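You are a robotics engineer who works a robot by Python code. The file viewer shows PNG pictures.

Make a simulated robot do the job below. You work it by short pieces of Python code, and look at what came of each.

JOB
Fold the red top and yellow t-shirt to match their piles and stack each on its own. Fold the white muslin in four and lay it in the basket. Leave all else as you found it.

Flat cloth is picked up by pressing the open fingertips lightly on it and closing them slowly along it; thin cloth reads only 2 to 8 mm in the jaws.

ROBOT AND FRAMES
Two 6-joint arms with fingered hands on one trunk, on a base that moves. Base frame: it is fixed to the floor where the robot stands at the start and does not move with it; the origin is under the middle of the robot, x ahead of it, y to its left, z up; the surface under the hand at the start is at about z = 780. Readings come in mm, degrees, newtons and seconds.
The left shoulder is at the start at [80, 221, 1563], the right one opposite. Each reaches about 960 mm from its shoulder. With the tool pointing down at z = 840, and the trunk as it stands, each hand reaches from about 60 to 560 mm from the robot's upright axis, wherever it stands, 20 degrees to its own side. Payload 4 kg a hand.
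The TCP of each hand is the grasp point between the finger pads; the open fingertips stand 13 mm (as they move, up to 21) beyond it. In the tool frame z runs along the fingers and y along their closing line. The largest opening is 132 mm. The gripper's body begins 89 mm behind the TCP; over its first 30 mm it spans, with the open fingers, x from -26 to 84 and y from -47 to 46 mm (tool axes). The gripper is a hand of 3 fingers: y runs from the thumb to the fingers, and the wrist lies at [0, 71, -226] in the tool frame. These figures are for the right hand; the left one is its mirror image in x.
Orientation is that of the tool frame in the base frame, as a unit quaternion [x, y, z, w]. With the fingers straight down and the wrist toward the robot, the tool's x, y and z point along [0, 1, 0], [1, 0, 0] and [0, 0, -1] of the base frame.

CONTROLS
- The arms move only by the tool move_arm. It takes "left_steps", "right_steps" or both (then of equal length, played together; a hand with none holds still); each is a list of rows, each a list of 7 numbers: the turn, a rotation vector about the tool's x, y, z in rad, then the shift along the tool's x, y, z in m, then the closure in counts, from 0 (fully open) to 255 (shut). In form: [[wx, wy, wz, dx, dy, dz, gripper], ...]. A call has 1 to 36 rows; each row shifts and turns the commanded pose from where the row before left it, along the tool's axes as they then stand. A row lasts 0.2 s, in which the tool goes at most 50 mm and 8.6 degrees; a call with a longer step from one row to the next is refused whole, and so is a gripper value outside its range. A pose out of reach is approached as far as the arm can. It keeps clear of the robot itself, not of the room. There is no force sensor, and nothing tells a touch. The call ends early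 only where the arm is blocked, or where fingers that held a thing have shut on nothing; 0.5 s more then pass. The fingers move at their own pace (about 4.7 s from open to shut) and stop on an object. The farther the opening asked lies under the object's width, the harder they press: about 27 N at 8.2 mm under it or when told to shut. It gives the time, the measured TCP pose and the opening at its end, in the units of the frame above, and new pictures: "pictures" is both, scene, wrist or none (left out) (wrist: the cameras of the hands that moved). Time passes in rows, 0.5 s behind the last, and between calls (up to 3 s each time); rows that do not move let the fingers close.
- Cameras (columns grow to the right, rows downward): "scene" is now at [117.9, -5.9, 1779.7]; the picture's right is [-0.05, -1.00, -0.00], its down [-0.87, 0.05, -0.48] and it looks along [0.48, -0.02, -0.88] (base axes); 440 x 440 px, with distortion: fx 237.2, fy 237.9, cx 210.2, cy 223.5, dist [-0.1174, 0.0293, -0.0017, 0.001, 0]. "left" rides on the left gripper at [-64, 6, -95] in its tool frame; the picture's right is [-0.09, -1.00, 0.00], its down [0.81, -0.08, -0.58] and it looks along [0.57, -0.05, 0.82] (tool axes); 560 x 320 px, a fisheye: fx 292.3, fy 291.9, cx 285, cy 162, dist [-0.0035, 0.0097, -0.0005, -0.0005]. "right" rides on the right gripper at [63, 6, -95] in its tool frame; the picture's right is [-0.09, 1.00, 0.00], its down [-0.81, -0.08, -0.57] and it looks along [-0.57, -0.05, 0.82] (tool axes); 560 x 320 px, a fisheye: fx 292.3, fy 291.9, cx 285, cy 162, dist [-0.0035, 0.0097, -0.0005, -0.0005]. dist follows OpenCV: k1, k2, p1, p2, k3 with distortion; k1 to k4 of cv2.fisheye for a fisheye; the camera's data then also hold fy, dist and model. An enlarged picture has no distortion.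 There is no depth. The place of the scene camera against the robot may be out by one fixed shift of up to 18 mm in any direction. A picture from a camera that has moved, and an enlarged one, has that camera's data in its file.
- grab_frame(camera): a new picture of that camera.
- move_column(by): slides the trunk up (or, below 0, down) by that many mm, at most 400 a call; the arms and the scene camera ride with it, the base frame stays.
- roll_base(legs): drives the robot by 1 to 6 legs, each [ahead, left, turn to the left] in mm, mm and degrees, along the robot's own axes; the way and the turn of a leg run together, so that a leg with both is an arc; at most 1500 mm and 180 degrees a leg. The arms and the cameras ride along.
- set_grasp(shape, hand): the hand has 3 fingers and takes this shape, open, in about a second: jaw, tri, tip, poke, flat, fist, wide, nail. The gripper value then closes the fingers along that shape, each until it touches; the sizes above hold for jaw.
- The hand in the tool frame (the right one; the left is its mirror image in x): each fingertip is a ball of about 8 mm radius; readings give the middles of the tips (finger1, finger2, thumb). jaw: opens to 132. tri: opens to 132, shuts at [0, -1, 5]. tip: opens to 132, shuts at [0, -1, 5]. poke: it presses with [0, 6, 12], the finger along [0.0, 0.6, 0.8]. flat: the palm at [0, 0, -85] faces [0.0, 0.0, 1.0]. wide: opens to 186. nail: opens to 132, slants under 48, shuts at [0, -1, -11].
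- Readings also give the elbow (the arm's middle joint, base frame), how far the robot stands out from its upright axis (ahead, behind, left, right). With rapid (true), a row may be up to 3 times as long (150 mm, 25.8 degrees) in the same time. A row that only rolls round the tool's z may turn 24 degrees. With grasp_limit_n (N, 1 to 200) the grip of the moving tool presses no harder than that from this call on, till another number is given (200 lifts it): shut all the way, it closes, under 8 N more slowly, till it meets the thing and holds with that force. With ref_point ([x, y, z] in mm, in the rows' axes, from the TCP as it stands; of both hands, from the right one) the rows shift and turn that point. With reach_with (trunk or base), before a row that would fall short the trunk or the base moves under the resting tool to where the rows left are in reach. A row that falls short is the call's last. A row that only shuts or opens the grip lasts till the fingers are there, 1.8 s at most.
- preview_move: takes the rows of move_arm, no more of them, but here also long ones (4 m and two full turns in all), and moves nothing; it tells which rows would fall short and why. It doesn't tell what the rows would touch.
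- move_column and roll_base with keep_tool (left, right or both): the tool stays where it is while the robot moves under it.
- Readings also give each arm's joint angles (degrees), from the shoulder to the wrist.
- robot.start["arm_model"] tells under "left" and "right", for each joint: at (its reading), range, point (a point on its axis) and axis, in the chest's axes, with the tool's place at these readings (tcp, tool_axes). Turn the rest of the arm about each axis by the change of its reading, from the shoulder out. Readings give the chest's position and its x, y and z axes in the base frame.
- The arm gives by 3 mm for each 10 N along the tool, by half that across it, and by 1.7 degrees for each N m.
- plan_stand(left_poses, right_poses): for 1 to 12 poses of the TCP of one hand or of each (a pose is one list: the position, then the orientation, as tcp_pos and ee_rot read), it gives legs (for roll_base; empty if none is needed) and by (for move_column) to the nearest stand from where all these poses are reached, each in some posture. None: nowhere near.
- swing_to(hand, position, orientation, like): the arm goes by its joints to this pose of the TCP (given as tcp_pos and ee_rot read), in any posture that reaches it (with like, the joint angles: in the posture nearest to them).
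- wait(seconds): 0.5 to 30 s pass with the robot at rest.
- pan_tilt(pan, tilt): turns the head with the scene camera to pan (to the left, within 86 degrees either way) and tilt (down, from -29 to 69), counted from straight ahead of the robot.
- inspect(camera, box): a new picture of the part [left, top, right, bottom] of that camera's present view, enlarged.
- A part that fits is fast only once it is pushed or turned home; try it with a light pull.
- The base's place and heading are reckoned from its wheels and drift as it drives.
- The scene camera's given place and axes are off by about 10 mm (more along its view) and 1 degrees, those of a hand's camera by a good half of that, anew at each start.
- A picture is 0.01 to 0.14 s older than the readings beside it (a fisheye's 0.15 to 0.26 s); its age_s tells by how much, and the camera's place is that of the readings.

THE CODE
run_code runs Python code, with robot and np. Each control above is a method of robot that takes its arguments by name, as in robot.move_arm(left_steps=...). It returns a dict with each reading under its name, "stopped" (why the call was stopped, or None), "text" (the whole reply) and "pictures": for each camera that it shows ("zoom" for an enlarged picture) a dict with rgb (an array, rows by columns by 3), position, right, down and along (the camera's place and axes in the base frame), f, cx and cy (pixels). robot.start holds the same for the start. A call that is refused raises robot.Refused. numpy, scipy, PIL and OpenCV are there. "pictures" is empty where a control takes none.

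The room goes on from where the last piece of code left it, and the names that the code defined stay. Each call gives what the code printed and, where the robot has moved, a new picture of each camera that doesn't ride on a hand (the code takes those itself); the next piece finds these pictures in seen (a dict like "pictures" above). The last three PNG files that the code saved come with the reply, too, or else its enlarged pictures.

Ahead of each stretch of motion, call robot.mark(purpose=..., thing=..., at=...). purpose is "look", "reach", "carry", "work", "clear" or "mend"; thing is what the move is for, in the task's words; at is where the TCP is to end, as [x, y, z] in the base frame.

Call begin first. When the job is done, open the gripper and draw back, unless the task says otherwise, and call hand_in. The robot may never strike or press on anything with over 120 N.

Request:
begin()

```text
The code runs in /workdir/runs/start0.
clock: 0.0
left_tcp_pos: [680.1, 59.4, 1111.7]
left_ee_rot: [0.707, 0.707, 0.0, 0.0]
left_gripper_width: 131.9
left_shape: jaw
left_fingertips: [[-12.0, 74.0, 5.0], [11.8, 73.9, 4.7], [-0.4, -74.9, 3.9]]
left_joint angles: [-13.5, 68.1, 0.0, 8.1, 9.5, -114.9, 14.5]
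left_elbow: [432.0, 136.0, 1459.0]
right_tcp_pos: [488.4, -412.4, 901.7]
right_ee_rot: [0.707, 0.707, -0.001, -0.001]
right_gripper_width: 131.9
right_shape: jaw
right_fingertips: [[12.2, 74.0, 5.0], [-10.9, 74.5, 4.6], [-0.6, -75.9, 4.1]]
right_joint angles: [21.8, 23.6, 0.0, 54.9, -15.4, -115.6, -23.8]
right_elbow: [252.0, -290.0, 1235.0]
trunk travel left (down, up): [-816.0, 24.0]
robot x, y, heading: [-0.0, -0.4, -0.2]
stands out: [810.0, 290.0, 310.0, 460.0]
chest position: [5.5, -1.5, 1563.3]
chest axes: [[1.0, 0.0, -0.0035], [0.0, 1.0, 0.001], [0.0035, -0.001, 1.0]]
head pan, tilt: [-2.9, 60.9]
at 0 s; pictures: scene
```

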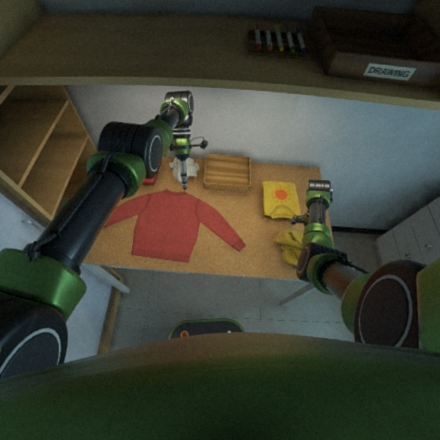

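```python
from PIL import Image
import cv2, json
print(robot.start.keys())
print(robot.start['arm_model'])
def save(p,name,scale=1):
    im=Image.fromarray(p['rgb'])
    if scale!=1: im=im.resize((int(im.width*scale),int(im.height*scale)),Image.LANCZOS)
    im.save(name)
r=robot.inspect(camera='scene',box=[70,120,350,300])
z=r['pictures']['zoom']; print({k:v for k,v in z.items() if k!='rgb'}, z['rgb'].shape)
save(z,'z.png')
for c in ['left','right']:
    r=robot.grab_frame(camera=c); p=r['pictures'][c]; save(p,c+'.png',2);print({k:v for k,v in p.items() if k!='rgb'})
```

```text
dict_keys(['stopped', 'text', 'clock', 'left_tcp_pos', 'left_ee_rot', 'left_gripper_width', 'left_shape', 'left_fingertips', 'left_joint angles', 'left_elbow', 'right_tcp_pos', 'right_ee_rot', 'right_gripper_width', 'right_shape', 'right_fingertips', 'right_joint angles', 'right_elbow', 'trunk travel left (down, up)', 'robot x, y, heading', 'stands out', 'chest position', 'chest axes', 'head pan, tilt', 'pictures', 'arm_model'])
{'left': {'at': [-13.53, 68.07, 0.0, 8.1, 9.51, -114.85, 14.49], 'range': [[-107.0, 107.0], [-66.0, 124.0], [0.0, 0.0], [2.0, 147.0], [-164.0, 164.0], [-115.0, 115.0], [-172.0, 172.0]], 'point': [[74.1, 222.4, 103.8], [74.5, 222.3, 0.2], [176.1, 197.9, -41.4], [426.8, 137.5, -103.3], [521.6, 114.7, -166.0], [741.3, 61.9, -220.7], [696.7, 61.8, -274.7]], 'axis': [[-0.0035, 0.001, 1.0], [-0.234, -0.9722, 0.0001], [0.0, 0.0, 0.0], [-0.234, -0.9722, 0.0001], [-0.9449, 0.2274, 0.2354], [-0.1929, -0.968, 0.1607], [0.6371, 0.001, 0.7708]], 'slides': [False, False, False, False, False, False, False], 'tcp': [672.3, 61.6, -446.9], 'tool_axes': [[0.0001, 1.0, -0.0013], [1.0, -0.0001, 0.0074], [0.0074, -0.0013, -1.0]]}, 'right': {'at': [21.84, 23.61, 0.0, 54.88, -15.36, -115.55, -23.8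], 'range': [[-107.0, 107.0], [-66.0, 124.0], [0.0, 0.0], [2.0, 147.0], [-164.0, 164.0], [-115.0, 115.0], [-172.0, 172.0]], 'point': [[74.1, -219.2, 104.2], [74.5, -219.3, 0.6], [116.7, -236.2, -102.3], [247.4, -288.4, -327.1], [340.1, -325.6, -385.7], [551.8, -410.4, -431.3], [507.0, -410.4, -485.1]], 'axis': [[0.0035, -0.001, -1.0], [-0.372, -0.9282, -0.0004], [0.0, 0.0, 0.0], [-0.372, -0.9282, -0.0004], [0.9103, -0.3647, -0.1958], [-0.3106, -0.9145, 0.2593], [-0.6395, -0.0008, -0.7688]], 'slides': [False, False, False, False, False, False, False], 'tcp': [482.0, -410.7, -657.2], 'tool_axes': [[0.0004, 1.0, -0.0013], [1.0, -0.0003, 0.0043], [0.0043, -0.0013, -1.0]]}}
{'position': array([ 117.9,   -5.9, 1779.7]), 'right': array([-5.110e-02, -9.987e-01, -8.000e-04]), 'down': array([-0.8743,  0.0451, -0.4834]), 'along': array([ 0.4828, -0.024 , -0.8754]), 'f': 350.8, 'cx': 220.8, 'cy': 241.1, 'age_s': 0.104} (440, 440, 3)
{'position': array([ 684.7,   -3.3, 1205.6]), 'right': array([-0.9958, -0.0914, -0.    ]), 'down': array([-0.0748,  0.8141,  0.5759]), 'along': array([-0.0526,  0.5735, -0.8175]), 'f': 292.3, 'cx': 285.0, 'cy': 162.0, 'fy': 291.9, 'dist': array([-0.0035,  0.0097, -0.0005, -0.0005]), 'model': 'fisheye', 'age_s': 0.203}
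{'position': array([ 495.1, -349.3,  996.2]), 'right': array([ 0.9956, -0.0943, -0.003 ]), 'down': array([-0.0755, -0.815 ,  0.5746]), 'along': array([-0.0567, -0.5718, -0.8185]), 'f': 292.3, 'cx': 285.0, 'cy': 162.0, 'fy': 291.9, 'dist': array([-0.0035,  0.0097, -0.0005, -0.0005]), 'model': 'fisheye', 'age_s': 0.229}
at 0 s; pictures: z.png, left.png, right.png
```

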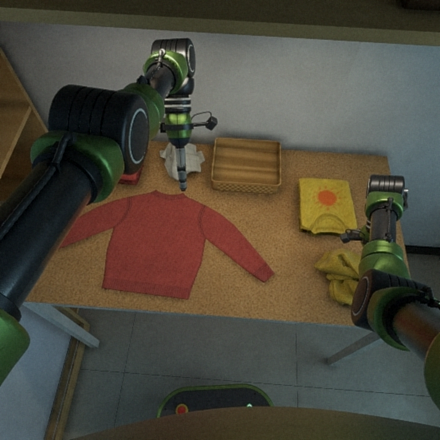

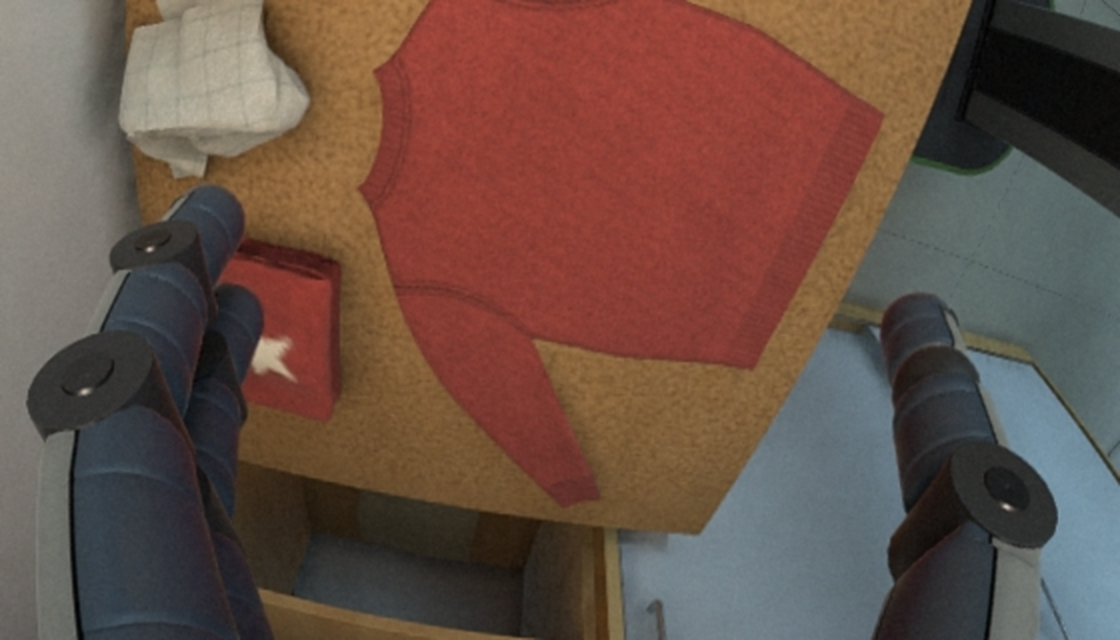

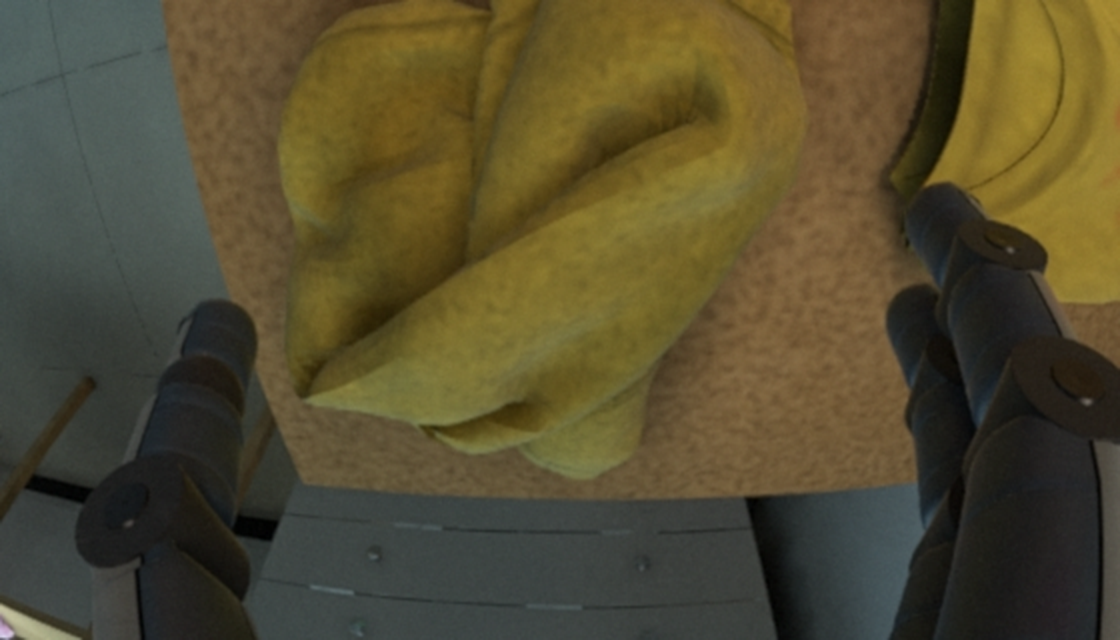

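```python
def zoom(cam,box,name,scale=2):
    r=robot.inspect(camera=cam,box=box); z=r['pictures']['zoom']; save(z,name,scale); return z
z1=zoom('scene',[250,165,330,245],'a.png')
z2=zoom('scene',[135,135,215,215],'b.png')
z3=zoom('left',[40,90,200,240],'c.png')
print(z3['rgb'].shape)
```

```text
(560, 560, 3)
at 0 s; pictures: a.png, b.png, c.png
```

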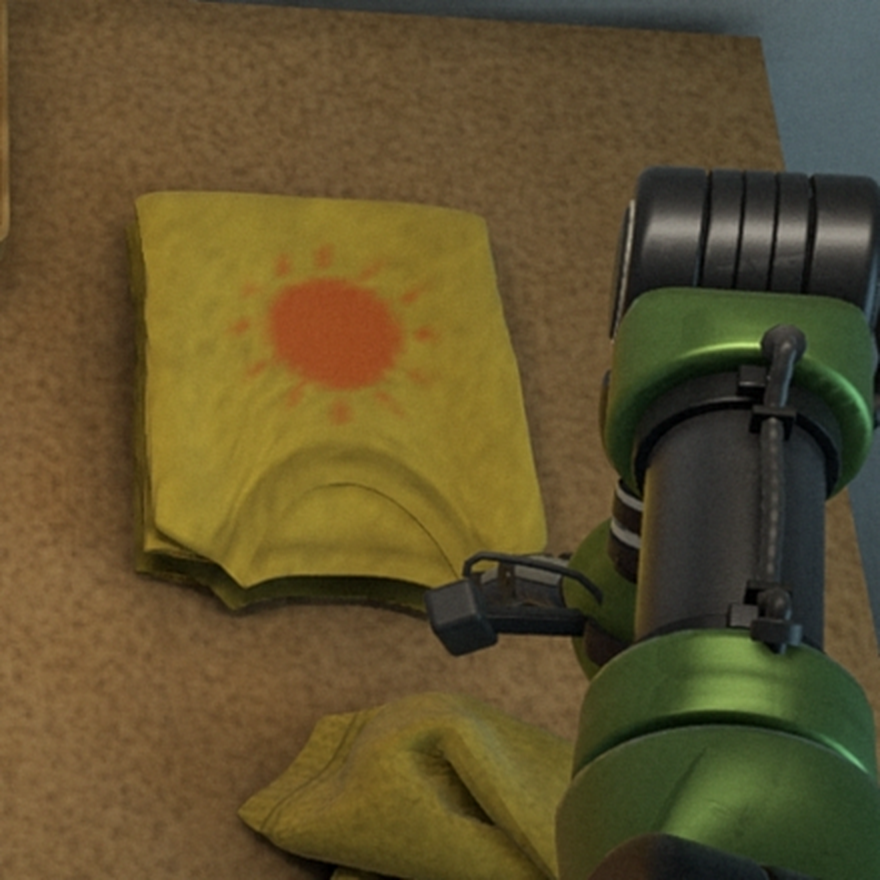

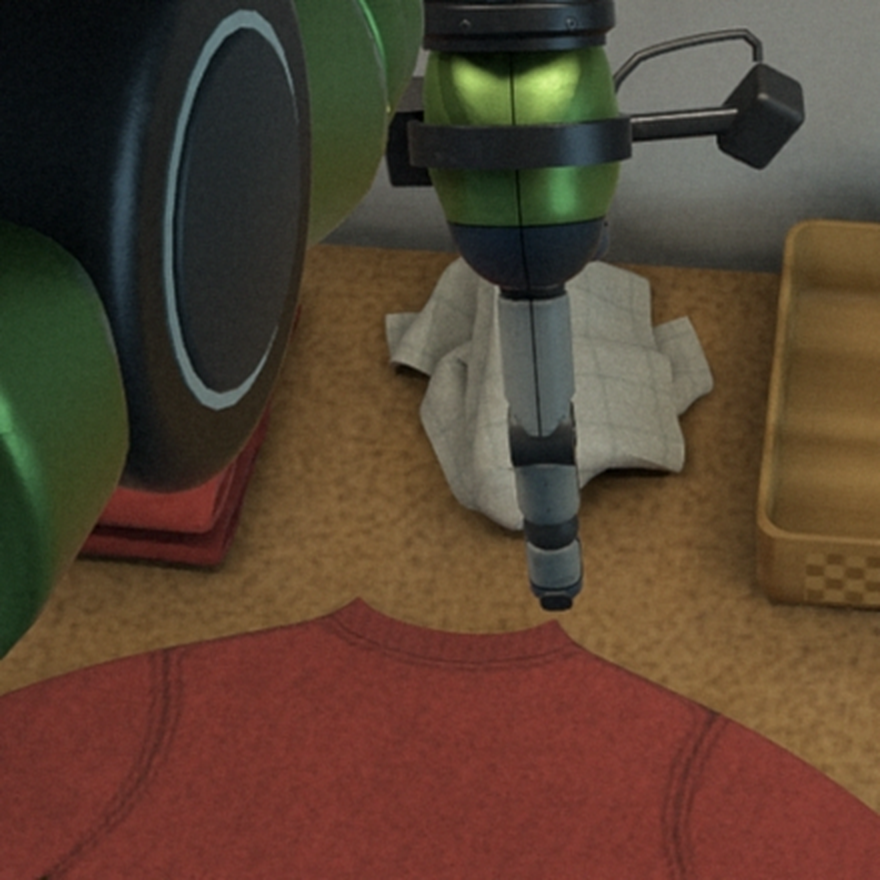

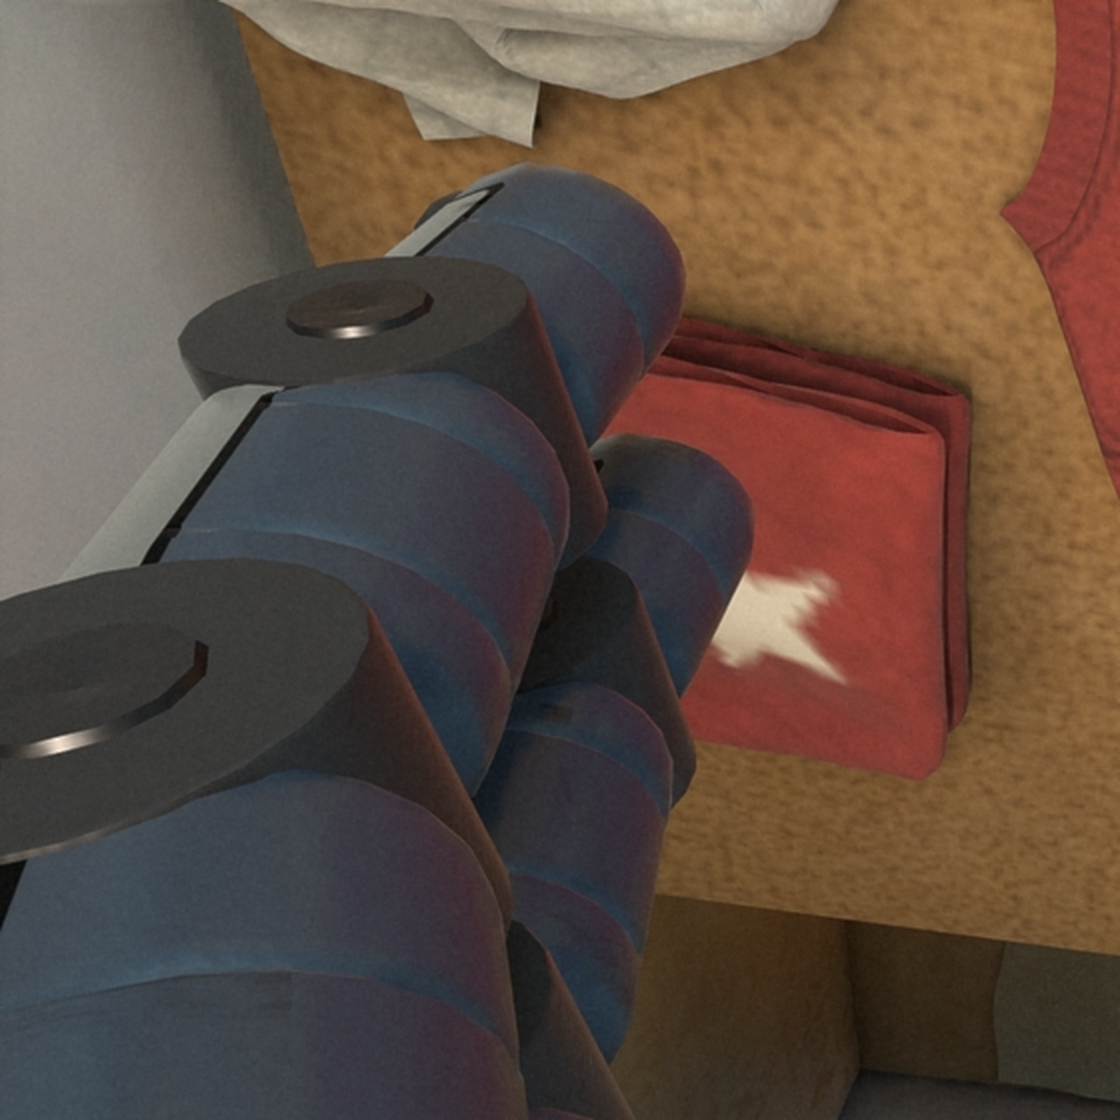

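```python
from scipy.spatial.transform import Rotation as Rot
from PIL import ImageDraw
def proj(p,P):
    P=np.asarray(P,float); d=P-p['position']
    x=d@p['right']; y=d@p['down']; z=d@p['along']
    fx=p['f']; fy=p.get('fy',fx); dist=p.get('dist',None)
    if dist is None:
        return np.stack([p['cx']+fx*x/z,p['cy']+fy*y/z],-1), z>1
    if p.get('model')=='fisheye':
        r=np.hypot(x,y)+1e-9; th=np.arctan2(r,z); k=dist
        td=th*(1+k[0]*th**2+k[1]*th**4+k[2]*th**6+k[3]*th**8)
        return np.stack([p['cx']+fx*td*x/r,p['cy']+fy*td*y/r],-1), th<1.35
    a=x/z;b=y/z;r2=a*a+b*b;k1,k2,p1,p2,k3=dist
    f=1+k1*r2+k2*r2**2+k3*r2**3
    return np.stack([p['cx']+fx*(a*f+2*p1*a*b+p2*(r2+2*a*a)),p['cy']+fy*(b*f+p1*(r2+2*b*b)+2*p2*a*b)],-1),(z>1)&(r2<3)
def ray(p,u,v):
    fx=p['f']; fy=p.get('fy',fx); dist=p.get('dist',None)
    K=np.array([[fx,0,p['cx']],[0,fy,p['cy']],[0,0,1.]])
    if dist is None: a,b=(u-p['cx'])/fx,(v-p['cy'])/fy
    elif p.get('model')=='fisheye': a,b=cv2.fisheye.undistortPoints(np.array([[[u,v]]],float),K,np.array(dist,float))[0,0]
    else: a,b=cv2.undistortPoints(np.array([[[u,v]]],float),K,np.array(dist,float))[0,0]
    d=a*p['right']+b*p['down']+p['along']; return d/np.linalg.norm(d)
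ZT=780.
def hit(p,u,v,z=None,s=1):
    z=ZT if z is None else z
    d=ray(p,(u+0.5)/s-0.5,(v+0.5)/s-0.5); t=(z-p['position'][2])/d[2]; return np.round(p['position']+t*d,1)
def tri(obs):
    A=np.zeros((3,3));b=np.zeros(3)
    for p,u,v in obs:
        d=ray(p,u,v);M=np.eye(3)-np.outer(d,d);A+=M;b+=M@p['position']
    X=np.linalg.solve(A,b)
    return np.round(X,1),[round(float(np.linalg.norm(np.cross(X-p['position'],ray(p,u,v)))),1) for p,u,v in obs]
def ortho(ps,xr,yr,res=1.0,z=None,name=None,grid=50,gain=1.0,marks=[]):
    z=ZT if z is None else z
    if isinstance(ps,dict): ps=[ps]
    xs=np.arange(xr[1],xr[0],-res); ys=np.arange(yr[1],yr[0],-res)
    X,Y=np.meshgrid(xs,ys,indexing='ij'); P=np.stack([X,Y,np.full_like(X,z,dtype=float)],-1)
    out=np.zeros(X.shape+(3,),np.uint8)
    for p in ps:
        uv,ok=proj(p,P); h,w=p['rgb'].shape[:2]
        ok=ok&(uv[...,0]>=0)&(uv[...,0]<=w-1)&(uv[...,1]>=0)&(uv[...,1]<=h-1)
        im=cv2.remap(p['rgb'],uv[...,0].astype(np.float32),uv[...,1].astype(np.float32),cv2.INTER_CUBIC)
        out[ok]=im[ok]
    out=np.clip(out*float(gain),0,255).astype(np.uint8)
    if name:
        im=Image.fromarray(out); d=ImageDraw.Draw(im,'RGBA')
        if grid:
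            for x in range(int(np.ceil(xr[0]/grid))*grid,int(xr[1])+1,grid):
                v=(xr[1]-x)/res; d.line([(0,v),(im.width,v)],fill=(255,255,255,55)); d.text((2,v+1),str(x),fill=(0,255,255,255))
            for y in range(int(np.ceil(yr[0]/grid))*grid,int(yr[1])+1,grid):
                u=(yr[1]-y)/res; d.line([(u,0),(u,im.height)],fill=(255,255,255,55)); d.text((u+2,2),str(y),fill=(0,255,255,255))
        for m in marks:
            u=(yr[1]-m[1])/res; v=(xr[1]-m[0])/res; d.ellipse([u-3,v-3,u+3,v+3],outline=(0,255,0,255))
        im.save(name)
    return out
def scan(xr,yr,z=None,step=250):
    # tiles of enlarged scene pictures covering the region
    z=ZT if z is None else z
    p=robot.grab_frame(camera='scene')['pictures']['scene']; ps=[p]
    nx=int(np.ceil((xr[1]-xr[0])/step)); ny=int(np.ceil((yr[1]-yr[0])/step))
    ex=np.linspace(xr[0],xr[1],nx+1); ey=np.linspace(yr[0],yr[1],ny+1)
    for i in range(nx):
        for j in range(ny):
            uv,ok=proj(p,[[x,y,z] for x in ex[i:i+2] for y in ey[j:j+2]])
            lo=uv.min(0)-3; hi=uv.max(0)+3
            box=[int(max(0,lo[0])),int(max(0,lo[1])),int(min(439,hi[0])),int(min(439,hi[1]))]
            if box[2]-box[0]<10 or box[3]-box[1]<10: continue
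            ps.append(robot.inspect(camera='scene',box=box)['pictures']['zoom'])
    return ps
S0=scan([330,1030],[-620,680])
ortho(S0,[300,1060],[-640,700],1.0,name='a.png',gain=1.3)
L0=robot.grab_frame(camera='left')['pictures']['left']; R0=robot.grab_frame(camera='right')['pictures']['right']
ortho([L0],[300,1060],[-100,760],1.0,name='b.png',gain=1.2)
ortho([R0],[300,800],[-700,-200],0.7,name='c.png',gain=1.2)
```

```text
at 0 s; pictures: a.png, b.png, c.png
```

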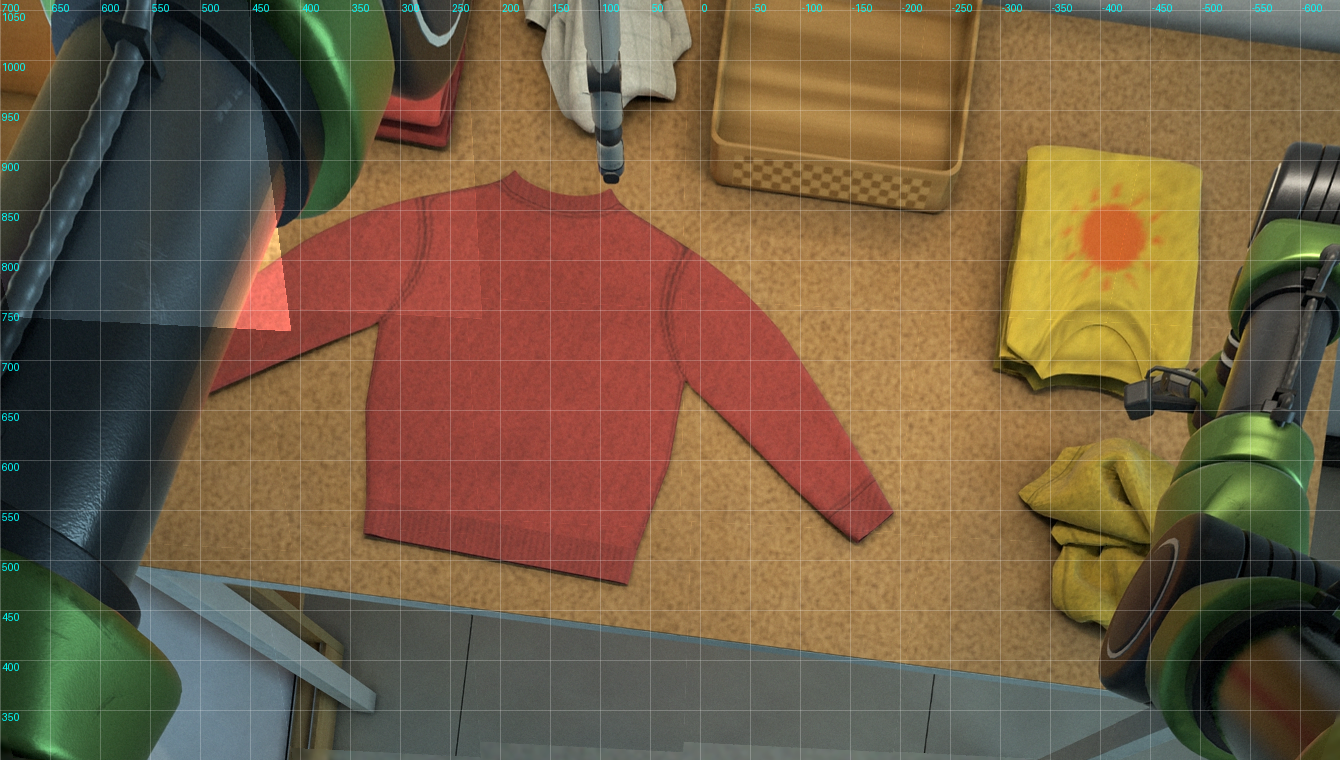

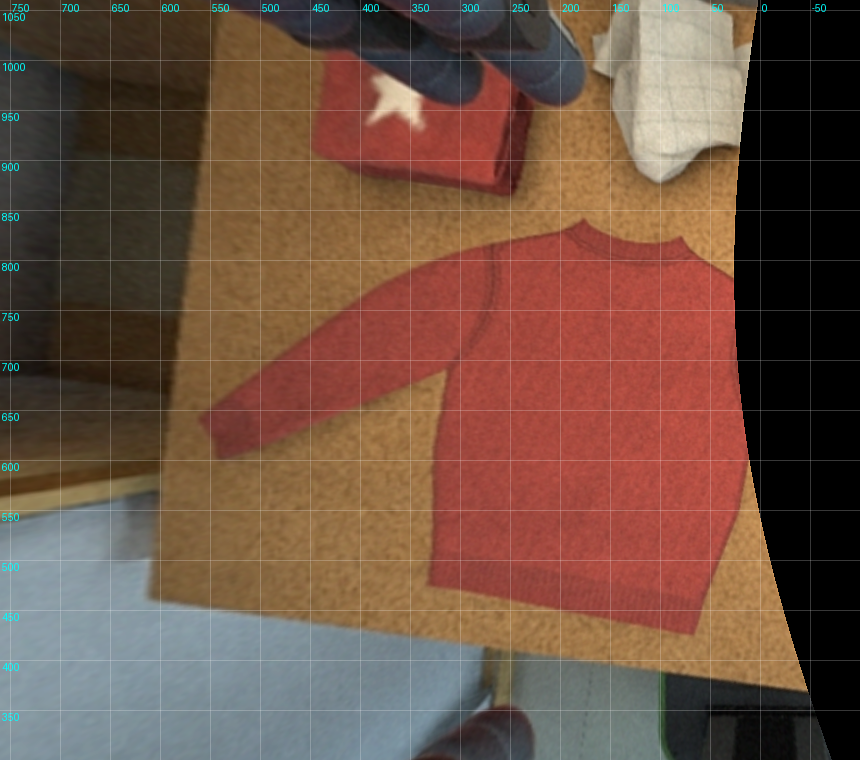

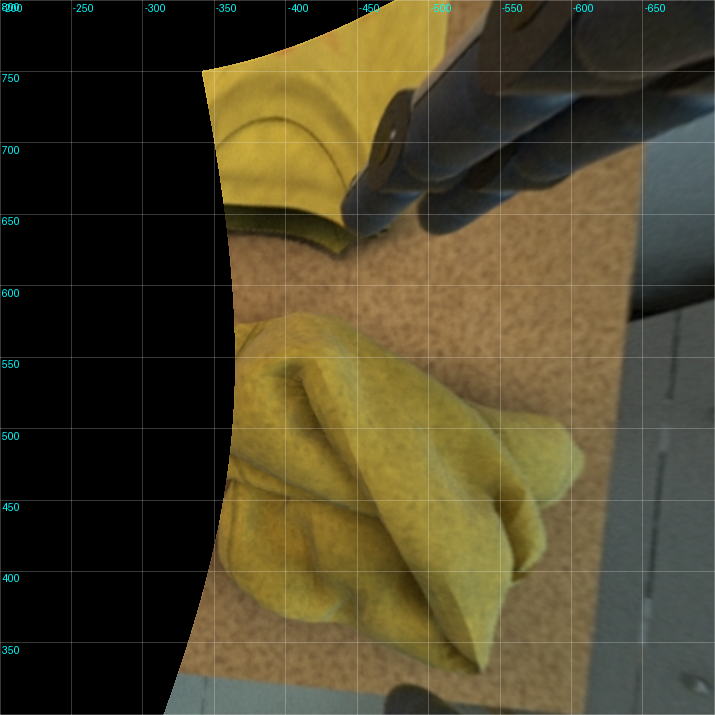

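```python
AM=robot.start['arm_model']
def fk(hand,q,full=False):
    m=AM[hand]; R=np.eye(3); t=np.zeros(3); pts=[]; axs=[]
    for i in range(7):
        a=np.array(m['axis'][i]); p=np.array(m['point'][i])
        pts.append(R@p+t)
        if np.linalg.norm(a)<.5: axs.append(np.zeros(3)); continue
        a=a/np.linalg.norm(a); axs.append(R@a)
        Ri=cv2.Rodrigues(a*np.radians(q[i]-m['at'][i]))[0]
        t=R@(p-Ri@p)+t; R=R@Ri
    P=R@np.array(m['tcp'])+t; Rt=R@np.array(m['tool_axes']).T
    return (P,Rt,np.array(pts),np.array(axs)) if full else (P,Rt)
IDX=[0,1,3,4,5,6]
def ik(hand,P,R,q0,it=40):
    q=np.array(q0,float); rg=np.array(AM[hand]['range'])
    for k in range(it):
        p,r,pts,axs=fk(hand,q,True)
        e=np.r_[P-p,200*cv2.Rodrigues(R@r.T)[0].ravel()]
        if np.linalg.norm(e)<0.3: break
        J=np.array([np.r_[np.cross(axs[i],p-pts[i]),200*axs[i]] for i in IDX]).T
        dq=np.degrees(J.T@np.linalg.solve(J@J.T+25*np.eye(6),e)); dq*=min(1,20/np.abs(dq).max())
        q[IDX]+=dq; q=np.clip(q,rg[:,0],rg[:,1])
    return q,np.linalg.norm(e)
def Rz(a): return Rot.from_euler('z',a,degrees=True).as_matrix()
R_DOWN=np.array([[0,1,0],[1,0,0],[0,0,-1.]]).T
def ori(yaw,tilt=0,tdir=0):
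    # tool y (thumb->fingers) points to heading yaw; fingers lean by tilt toward heading tdir
    ax=np.array([np.sin(np.radians(tdir)),-np.cos(np.radians(tdir)),0])
    return Rot.from_rotvec(ax*np.radians(tilt)).as_matrix()@Rz(yaw)@R_DOWN
print(ori(0,20,0)[:,2])
# reach table for left hand: chest heights
for ch in [1563,1400,1300,1200]:
  print('chest',ch)
  for (x,y) in [(300,100),(450,100),(600,100),(700,100),(780,100),(450,-100),(600,-100),(450,400),(600,400)]:
    s=''
    for yaw in range(-180,180,30):
        best=None
        for q0 in ([0,30,0,70,0,-90,0],[0,30,0,70,0,-60,150],[0,30,0,70,0,-60,-150],[0,30,0,70,50,-70,90],[0,30,0,70,-50,-70,-90]):
            q,e=ik('left',np.array([x,y,795-ch]),ori(yaw),q0,25)
            if e<1: best=q;break
        s+=' o' if best is not None else ' .'
    print((x,y),s)
z=zoom('scene',[0,0,440,200],'a.png');z=zoom('scene',[100,260,320,380],'b.png')
```

```text
[ 0.34202014  0.         -0.93969262]
chest 1563
(300, 100)  o o o o o o o o o o o .
(450, 100)  o o o o o o o o o o o o
(600, 100)  o . . . . . . . . . . o
(700, 100)  . . . . . . . . . . . .
(780, 100)  . . . . . . . . . . . .
(450, -100)  o o . . . . . . . o o o
(600, -100)  . . . . . . . . . . . .
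(450, 400)  o o o o o o . . o o o o
(600, 400)  . . . . . . . . . . . .
chest 1400
(300, 100)  o o o . . . . . o o o .
(450, 100)  o o o o . . . . o o o o
(600, 100)  o o o o o o o o o o o o
(700, 100)  o o . . . . . . . . o o
(780, 100)  . . . . . . . . . . . .
(450, -100)  o o o o . . . o o o o o
(600, -100)  o o . . . . . . . o o .
(450, 400)  o . o o o . . . . o o o
(600, 400)  o o o o o o . . o o o o
chest 1300
(300, 100)  o o . . . . . . . o o .
(450, 100)  o o o . . . . . . o o o
(600, 100)  o o o o . . . . o o o o
(700, 100)  o o o o . . . . o o o o
(780, 100)  o o . . . . . . . . . o
(450, -100)  o o o . . . . . o o o o
(600, -100)  o o o o . . . o o o o .
(450, 400)  o . o o o . . . . . o o
(600, 400)  o o o o o . . . . o o o
chest 1200
(300, 100)  . o . . . . . . . o . .
(450, 100)  o o . . . . . . . o o o
(600, 100)  o o o . . . . . . o o o
(700, 100)  o o o o . . . . o o o o
(780, 100)  o o o . . . . . . . o o
(450, -100)  o o . . . . . . o o o o
(600, -100)  o o o . . . . . o o o .
(450, 400)  o . o o . . . . . . . o
(600, 400)  o o o o . . . . . . o o
at 0 s; pictures: a.png, b.png
```

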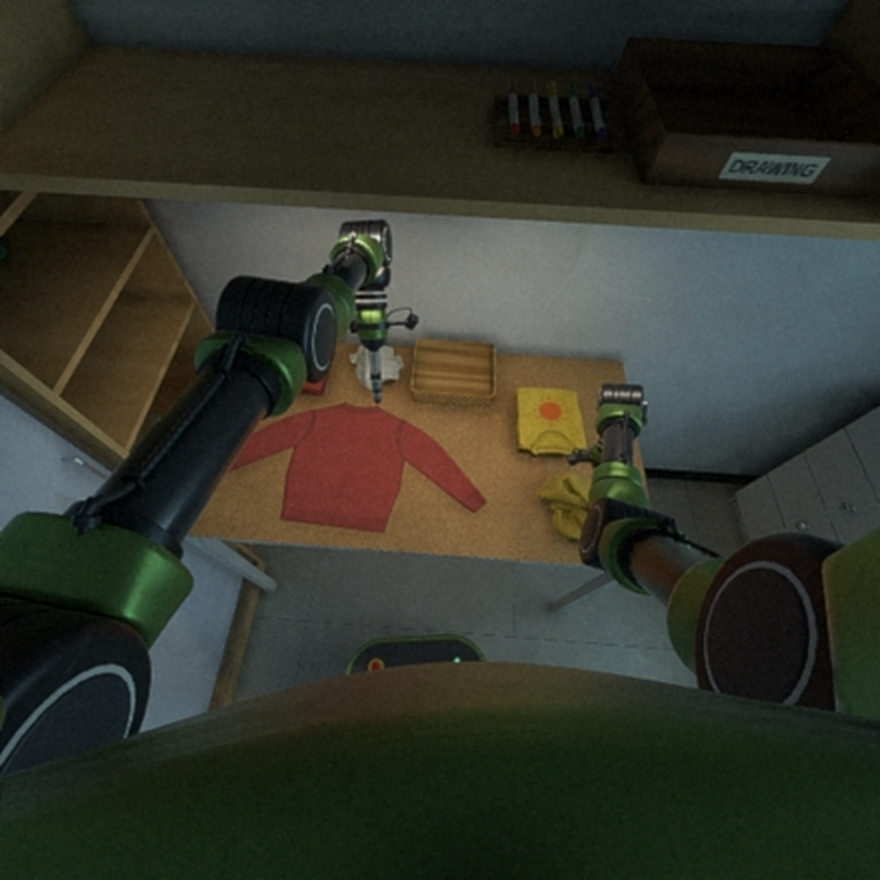

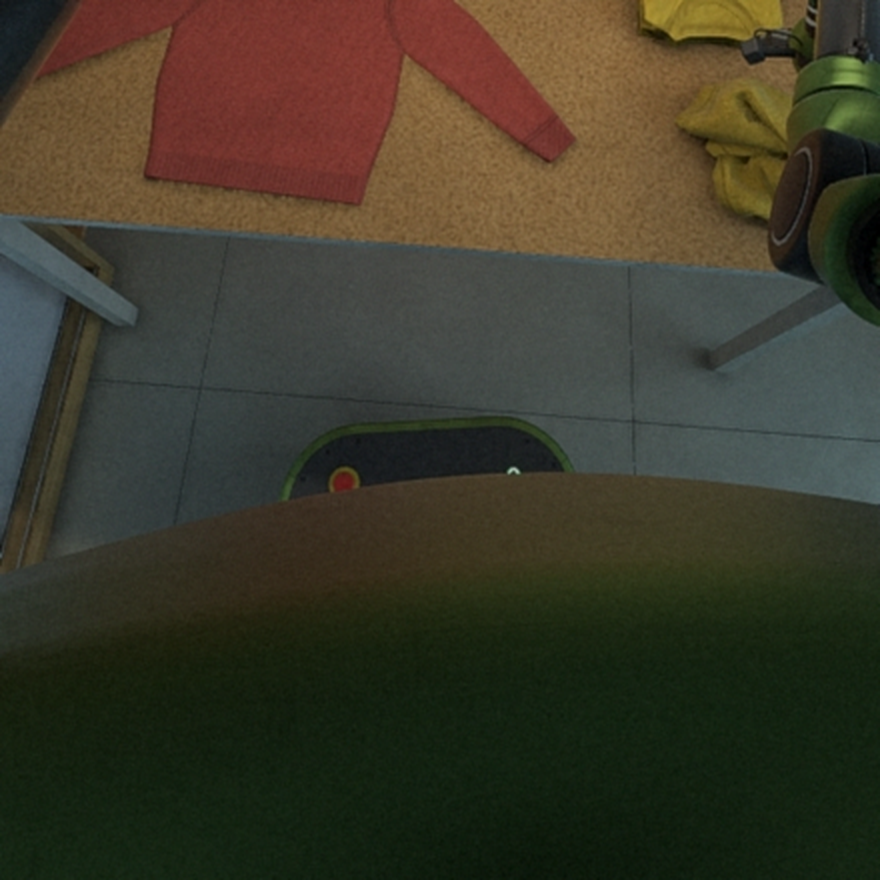

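```python
zA=zoom('scene',[0,0,440,200],'a.png')
# rough pitch correction of the scene camera
def corr(p,dp=(0,0,0),rv=(0,0,0)):
    q=dict(p); M=np.array([p['right'],p['down'],p['along']]).T
    M2=M@Rot.from_rotvec(np.radians(rv)).as_matrix()
    q['position']=p['position']+M@np.array(dp,float); q['right'],q['down'],q['along']=M2.T; return q
c=corr(zA,(0,8,0),(-1.3,0,0))
print('hem',hit(c,281,519,s=2),hit(c,386,532,s=2),'back edge',hit(c,623,361,s=2),hit(c,330,344,s=2))
B1,B2=hit(c,623,361,s=2),hit(c,330,344,s=2)
n=np.array([B2[1]-B1[1],-(B2[0]-B1[0]),0]);n/=np.linalg.norm(n);print(n)
def onplane(p,u,v,P0,n,s=2):
    d=ray(p,u/s,v/s); t=(P0-p['position'])@n/(d@n); return np.round(p['position']+t*d)
for uv in [(90,46),(400,60),(820,45)]: print('shelf back',onplane(c,*uv,B1+n*20,n))
zs=onplane(c,400,60,B1+n*20,n)[2]
for uv in [(10,177),(440,200),(870,226)]: print('shelf front',hit(c,*uv,z=zs,s=2))
print('floor strip',hit(c,262,568,z=0,s=2),hit(c,232,700,z=0,s=2),'leg',hit(c,273,588,z=0,s=2),hit(c,555,607,z=0,s=2))
print('base front',hit(c,415,636,z=250,s=2),hit(c,350,670,z=250,s=2),hit(c,484,660,z=250,s=2))
print('handle',tri([(c,75/2,460/2),(L0,656/2,603/2)]))
print('cabinet right', hit(c,735,492,z=0,s=2))
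z=zoom('left',[200,200,460,320],'b.png')
z=zoom('scene',[0,80,140,330],'c.png')
```

```text
hem [493.2 331.5 780. ] [445.9  70.  780. ] back edge [ 952.6 -658.8  780. ] [1068.2  239.   780. ]
[ 0.9918122  -0.12770494  0.        ]
shelf back [1125.  525. 1462.]
shelf back [1056.  -15. 1457.]
shelf back [ 970. -677. 1492.]
shelf front [ 734.4  512.3 1457. ]
shelf front [ 653.4  -54.3 1457. ]
shelf front [ 573.4 -570.1 1457. ]
floor strip [577.3 652.4   0. ] [ 94.  701.5   0. ] leg [492.  596.7   0. ] [ 358.1 -549.2    0. ]
base front [254.7  16.3 250. ] [162.8 231.9 250. ] [ 169.9 -207.1  250. ]
handle (array([548.6, 697.3, 909.5]), [72.4, 72.4])
cabinet right [  817.2 -1473.6    -0. ]
at 0 s; pictures: a.png, b.png, c.png
```

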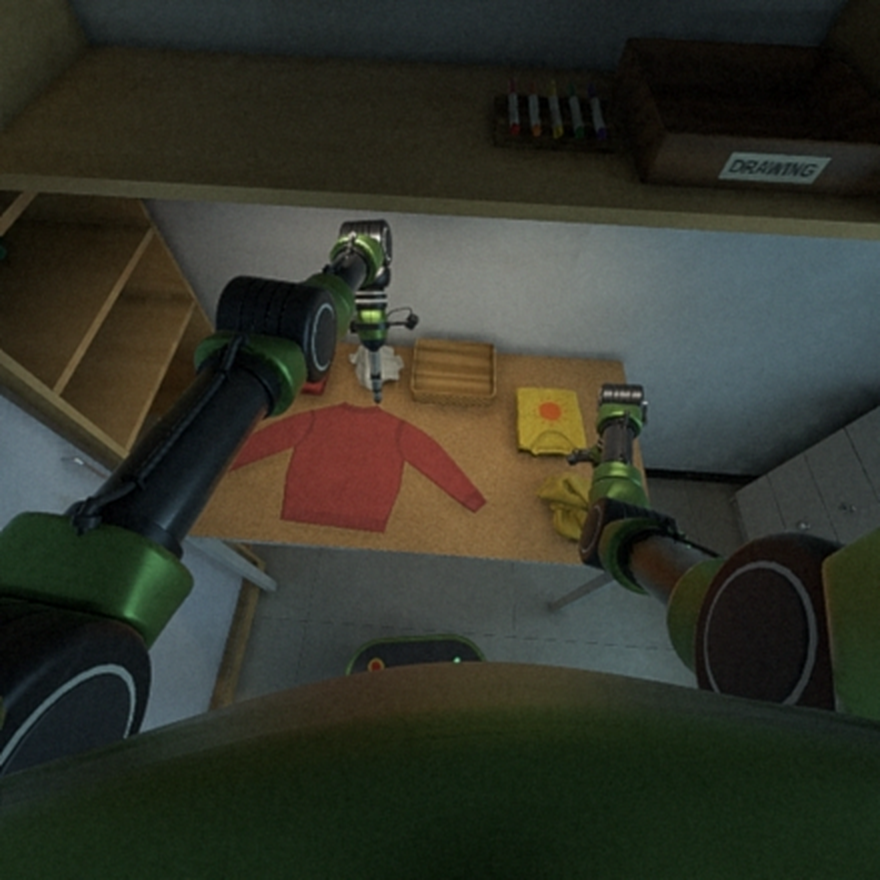

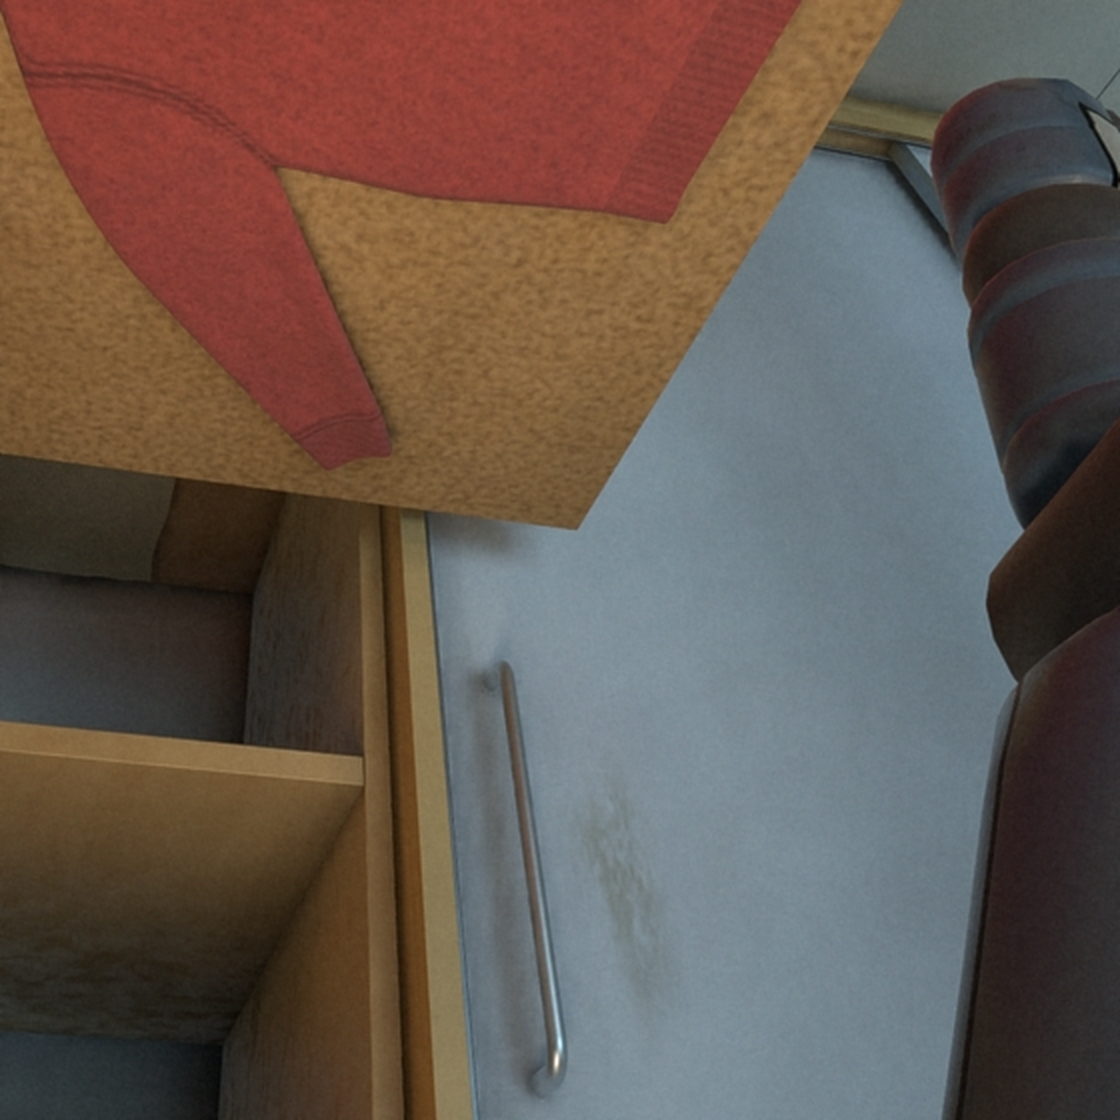

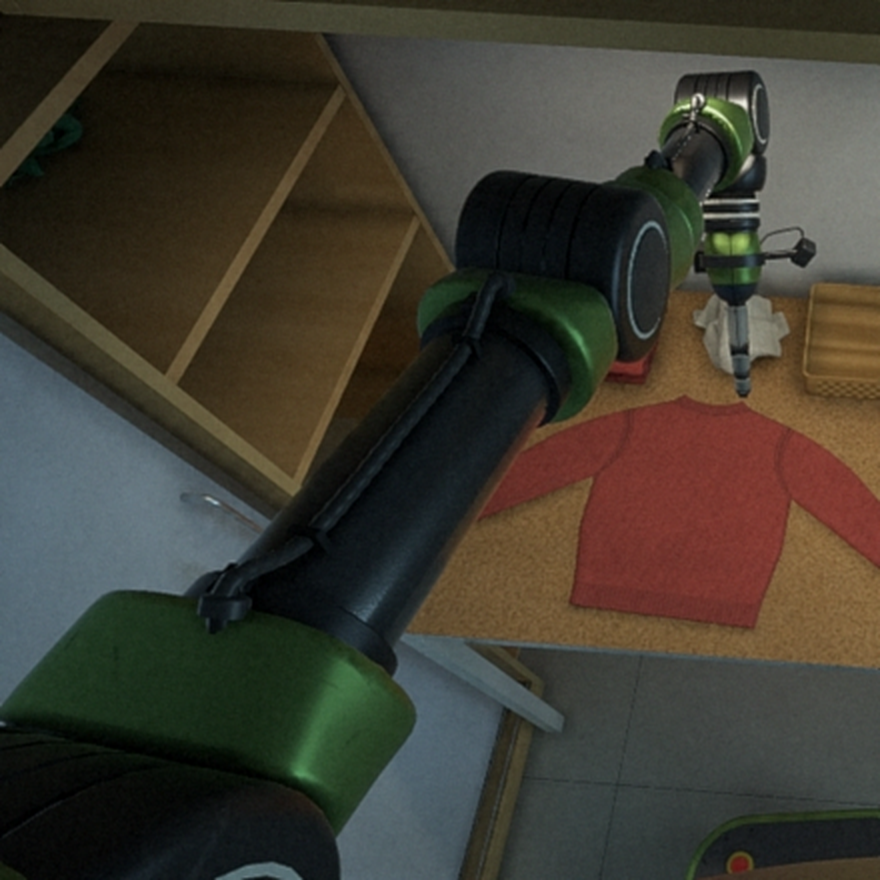

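```python
ST=dict(robot.start)
def upd(r):
    for k,v in r.items():
        if k not in('pictures','text'): ST[k]=v
    return r
def pose(h): return np.array(ST[h+'_tcp_pos'],float),Rot.from_quat(ST[h+'_ee_rot']).as_matrix()
def chest(): return np.array(ST['chest position'],float),np.array(ST['chest axes'],float).T
TH=-7.4
def T(a,b,z=None):
    p=Rz(TH)@np.array([a,b,0.]); return p[:2] if z is None else np.array([p[0],p[1],z])
def toT(p): return np.round((Rz(-TH)@np.array([p[0],p[1],0]))[:2],1)
def stand(a,b,ch,hd=TH): return (np.r_[T(a,b),ch]+Rz(hd)@np.array([5.5,0,0]),Rz(hd))
SEEDS=([0,30,0,70,0,-90,0],[0,30,0,70,0,-60,150],[0,30,0,70,0,-60,-150],[0,30,0,70,50,-70,90],[0,30,0,70,-50,-70,-90])
def solve(h,P,R,C=None,q0=None):
    c,Rc=C or chest(); Pl=Rc.T@(np.array(P)-c); Rl=Rc.T@R; best=(None,1e9)
    for s in ([q0] if q0 is not None else SEEDS):
        q,e=ik(h,Pl,Rl,s)
        if e<best[1]: best=(q,e)
        if e<1: break
    return np.round(best[0]),round(best[1],1)
UH=np.array([0.983,-0.185]);VH=np.array([0.185,0.983]);O=np.array([450.,199])
def SH(u,v,z): return np.r_[O+u*UH+v*VH,z]
for (a,ch) in [(100,1400),(100,1450),(60,1400),(130,1450)]:
    C=stand(a,230,ch); print(a,ch)
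    for h,P,R in [('left',SH(105,372,795),ori(-63)),('left',SH(105,-180,840),ori(-120)),('left',SH(25,55,810),ori(-25,30,-25)),
                  ('right',SH(105,-372,795),ori(42)),('right',SH(105,180,840),ori(99)),('right',SH(25,-55,810),ori(4,30,4)),
                  ('left',SH(345,70,800),ori(-160)),('right',SH(345,-70,800),ori(140)),('left',SH(10,120,795),ori(-100)),('right',SH(10,120,795),ori(-100)),('right',SH(10,120,795),ori(80))]:
        print('  ',h,np.round(P),*solve(h,P,R,C))
try:
    import numba; print('numba',numba.__version__)
except Exception as e: print(e)
import os,shutil; print(os.cpu_count(),shutil.which('gcc'),shutil.which('g++'),shutil.which('cc'))
```

```text
100 1400
   left [622. 545. 795.] [  15.    6.    0.   88.  -39. -106.  -78.] 0.0
   left [520.   3. 840.] [ -56.   26.    0.   68.  -36. -114.  -66.] 0.0
   left [485. 248. 810.] [ -30.  -20.    0.  117.    2. -107.   13.] 0.1
   right [ 484. -186.  795.] [  12.   -1.    0.   96.  -38. -112.  -71.] 0.2
   right [587. 357. 840.] [ -55.   36.    0.   51.  -32. -112.  -57.] 0.0
   right [464. 140. 810.] [ -40.  -16.    0.  114.    5. -107.   30.] 0.2
   left [802. 204. 800.] [ -19.   29.    0.   55.  -33.  -59. -123.] 0.3
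   right [776.  66. 800.] [ -20.   30.    0.   55.  -35.  -63. -117.] 0.0
   left [482. 315. 795.] [ -30.  -14.    0.  109.  -38. -112.  -71.] 0.0
   right [482. 315. 795.] [-49.   1.   0.  94.  26. -64. 137.] 0.2
   right [482. 315. 795.] [ -59.   20.    0.   70.  -21. -115.  -35.] 50.6
100 1450
   left [622. 545. 795.] [ 15.   7.   0.  79. -38. -99. -73.] 0.3
   left [520.   3. 840.] [ -56.   27.    0.   57.  -34. -106.  -60.] 0.0
   left [485. 248. 810.] [-30. -19.   0. 108.   2. -99.  13.] 0.0
   right [ 484. -186.  795.] [  12.   -0.    0.   87.  -36. -106.  -66.] 0.0
   right [587. 357. 840.] [ -56.   39.    0.   36.  -30. -102.  -50.] 0.3
   right [464. 140. 810.] [-40. -16.   0. 106.   5. -99.  29.] 0.1
   left [802. 204. 800.] [ -19.   33.    0.   40.  -37.  -50. -115.] 0.1
   right [776.  66. 800.] [ -20.   33.    0.   40.  -39.  -54. -109.] 0.1
   left [482. 315. 795.] [ -30.  -13.    0.  100.  -36. -105.  -66.] 0.0
   right [482. 315. 795.] [-49.   2.   0.  85.  28. -57. 133.] 0.1
   right [482. 315. 795.] [ -59.   22.    0.   58.  -19. -115.  -31.] 0.5
60 1400
   left [622. 545. 795.] [  14.   12.    0.   81.  -39. -105.  -76.] 0.0
   left [520.   3. 840.] [ -52.   31.    0.   60.  -36. -109.  -67.] 0.0
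   left [485. 248. 810.] [ -26.  -14.    0.  113.    2. -108.    9.] 0.0
   right [ 484. -186.  795.] [  11.    5.    0.   89.  -37. -112.  -69.] 0.1
   right [587. 357. 840.] [ -52.   42.    0.   40.  -33. -106.  -56.] 0.1
   right [464. 140. 810.] [ -35.  -11.    0.  110.    4. -108.   25.] 0.0
   left [802. 204. 800.] [ -18.   39.    0.   38.  -35.  -53. -120.] 0.1
   right [776.  66. 800.] [ -19.   39.    0.   38.  -37.  -56. -113.] 0.1
   left [482. 315. 795.] [ -27.   -8.    0.  104.  -39. -110.  -75.] 0.0
   right [482. 315. 795.] [-45.   5.   0.  90.  29. -66. 133.] 0.1
   right [482. 315. 795.] [ -56.   24.    0.   63.  -23. -115.  -38.] 31.0
130 1450
   left [622. 545. 795.] [ 16.   2.   0.  85. -38. -99. -74.] 0.0
   left [520.   3. 840.] [ -58.   24.    0.   62.  -33. -109.  -59.] 0.0
   left [485. 248. 810.] [-34. -23.   0. 111.   3. -98.  17.] 0.1
   right [ 484. -186.  795.] [  13.   -5.    0.   92.  -36. -105.  -67.] 0.1
   right [587. 357. 840.] [ -58.   35.    0.   45.  -30. -106.  -50.] 0.1
   right [464. 140. 810.] [-45. -19.   0. 108.   6. -97.  34.] 0.0
   left [802. 204. 800.] [ -20.   26.    0.   52.  -35.  -55. -118.] 0.1
   right [776.  66. 800.] [ -22.   26.    0.   52.  -38.  -58. -111.] 0.0
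   left [482. 315. 795.] [ -34.  -17.    0.  103.  -35. -106.  -63.] 0.0
   right [482. 315. 795.] [-53.  -1.   0.  89.  26. -56. 137.] 0.2
   right [482. 315. 795.] [ -62.   19.    0.   62.  -18. -115.  -28.] 13.3
No module named 'numba'
2 None None None
at 0 s; pictures: none, as the robot has not moved
```

```python
zH=zoom('left',[200,200,460,320],'b.png')
zS=corr(zoom('scene',[0,80,140,330],'c.png'),(0,8,0),(-1.5,0,0))
nb=np.r_[T(0,1),0]
for b in (680,720,760):
    print(b,[ (toT(p),p[2]) for p in [onplane(zH,u,v,T(0,b,0),nb) for u,v in [(492,678),(545,1080),(505,665),(560,1060),(430,600),(470,1100)]]])
print('top foot',tri([(zH,545/2,1080/2),(zS,186/2,497/2)]))
print('top bar',tri([(zH,560/2,1060/2),(zS,210/2,500/2)]))
print('table corner',toT(hit(zH,578,528,s=2)),'cuff',hit(zH,330,468,s=2),hit(zH,391,455,s=2), toT(hit(zH,330,468,s=2)))
print('door foot',toT(hit(zH,830,150,z=10,s=2)),toT(hit(zH,880,110,z=0,s=2)))
print('shelf board end',tri([(zH,362/2,765/2),(zS,295/2,480/2)]))
```

```text
680 [(array([448.1, 680.4]), np.float64(887.0)), (array([446.1, 680.1]), np.float64(1072.0)), (array([438.1, 680.1]), np.float64(877.0)), (array([438.1, 680.1]), np.float64(1065.0)), (array([484.4, 680.1]), np.float64(840.0)), (array([484.4, 680.1]), np.float64(1081.0))]
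720 [(array([432.9, 719.8]), np.float64(865.0)), (array([430.8, 720.5]), np.float64(1063.0)), (array([422.7, 720.4]), np.float64(855.0)), (array([421.7, 720.3]), np.float64(1055.0)), (array([471.2, 719.7]), np.float64(816.0)), (array([471.2, 719.7]), np.float64(1072.0))]
760 [(array([417.6, 760.1]), np.float64(844.0)), (array([415.6, 759.9]), np.float64(1054.0)), (array([406.5, 759.7]), np.float64(833.0)), (array([405.5, 759.6]), np.float64(1046.0)), (array([457.9, 760.3]), np.float64(791.0)), (array([457.9, 760.3]), np.float64(1064.0))]
top foot (array([ 521.2,  659.3, 1064.3]), [1.9, 1.9])
top bar (array([ 518.2,  635.1, 1061.7]), [1.4, 1.4])
table corner [375.4 667. ] cuff [638.1 562.3 780. ] [599.2 545.1 780. ] [560.4 639.8]
door foot [-207.5  768. ] [-250.   693.7]
shelf board end (array([613.7, 649.8, 929.6]), [5.5, 5.5])
at 0 s; pictures: b.png, c.png
```

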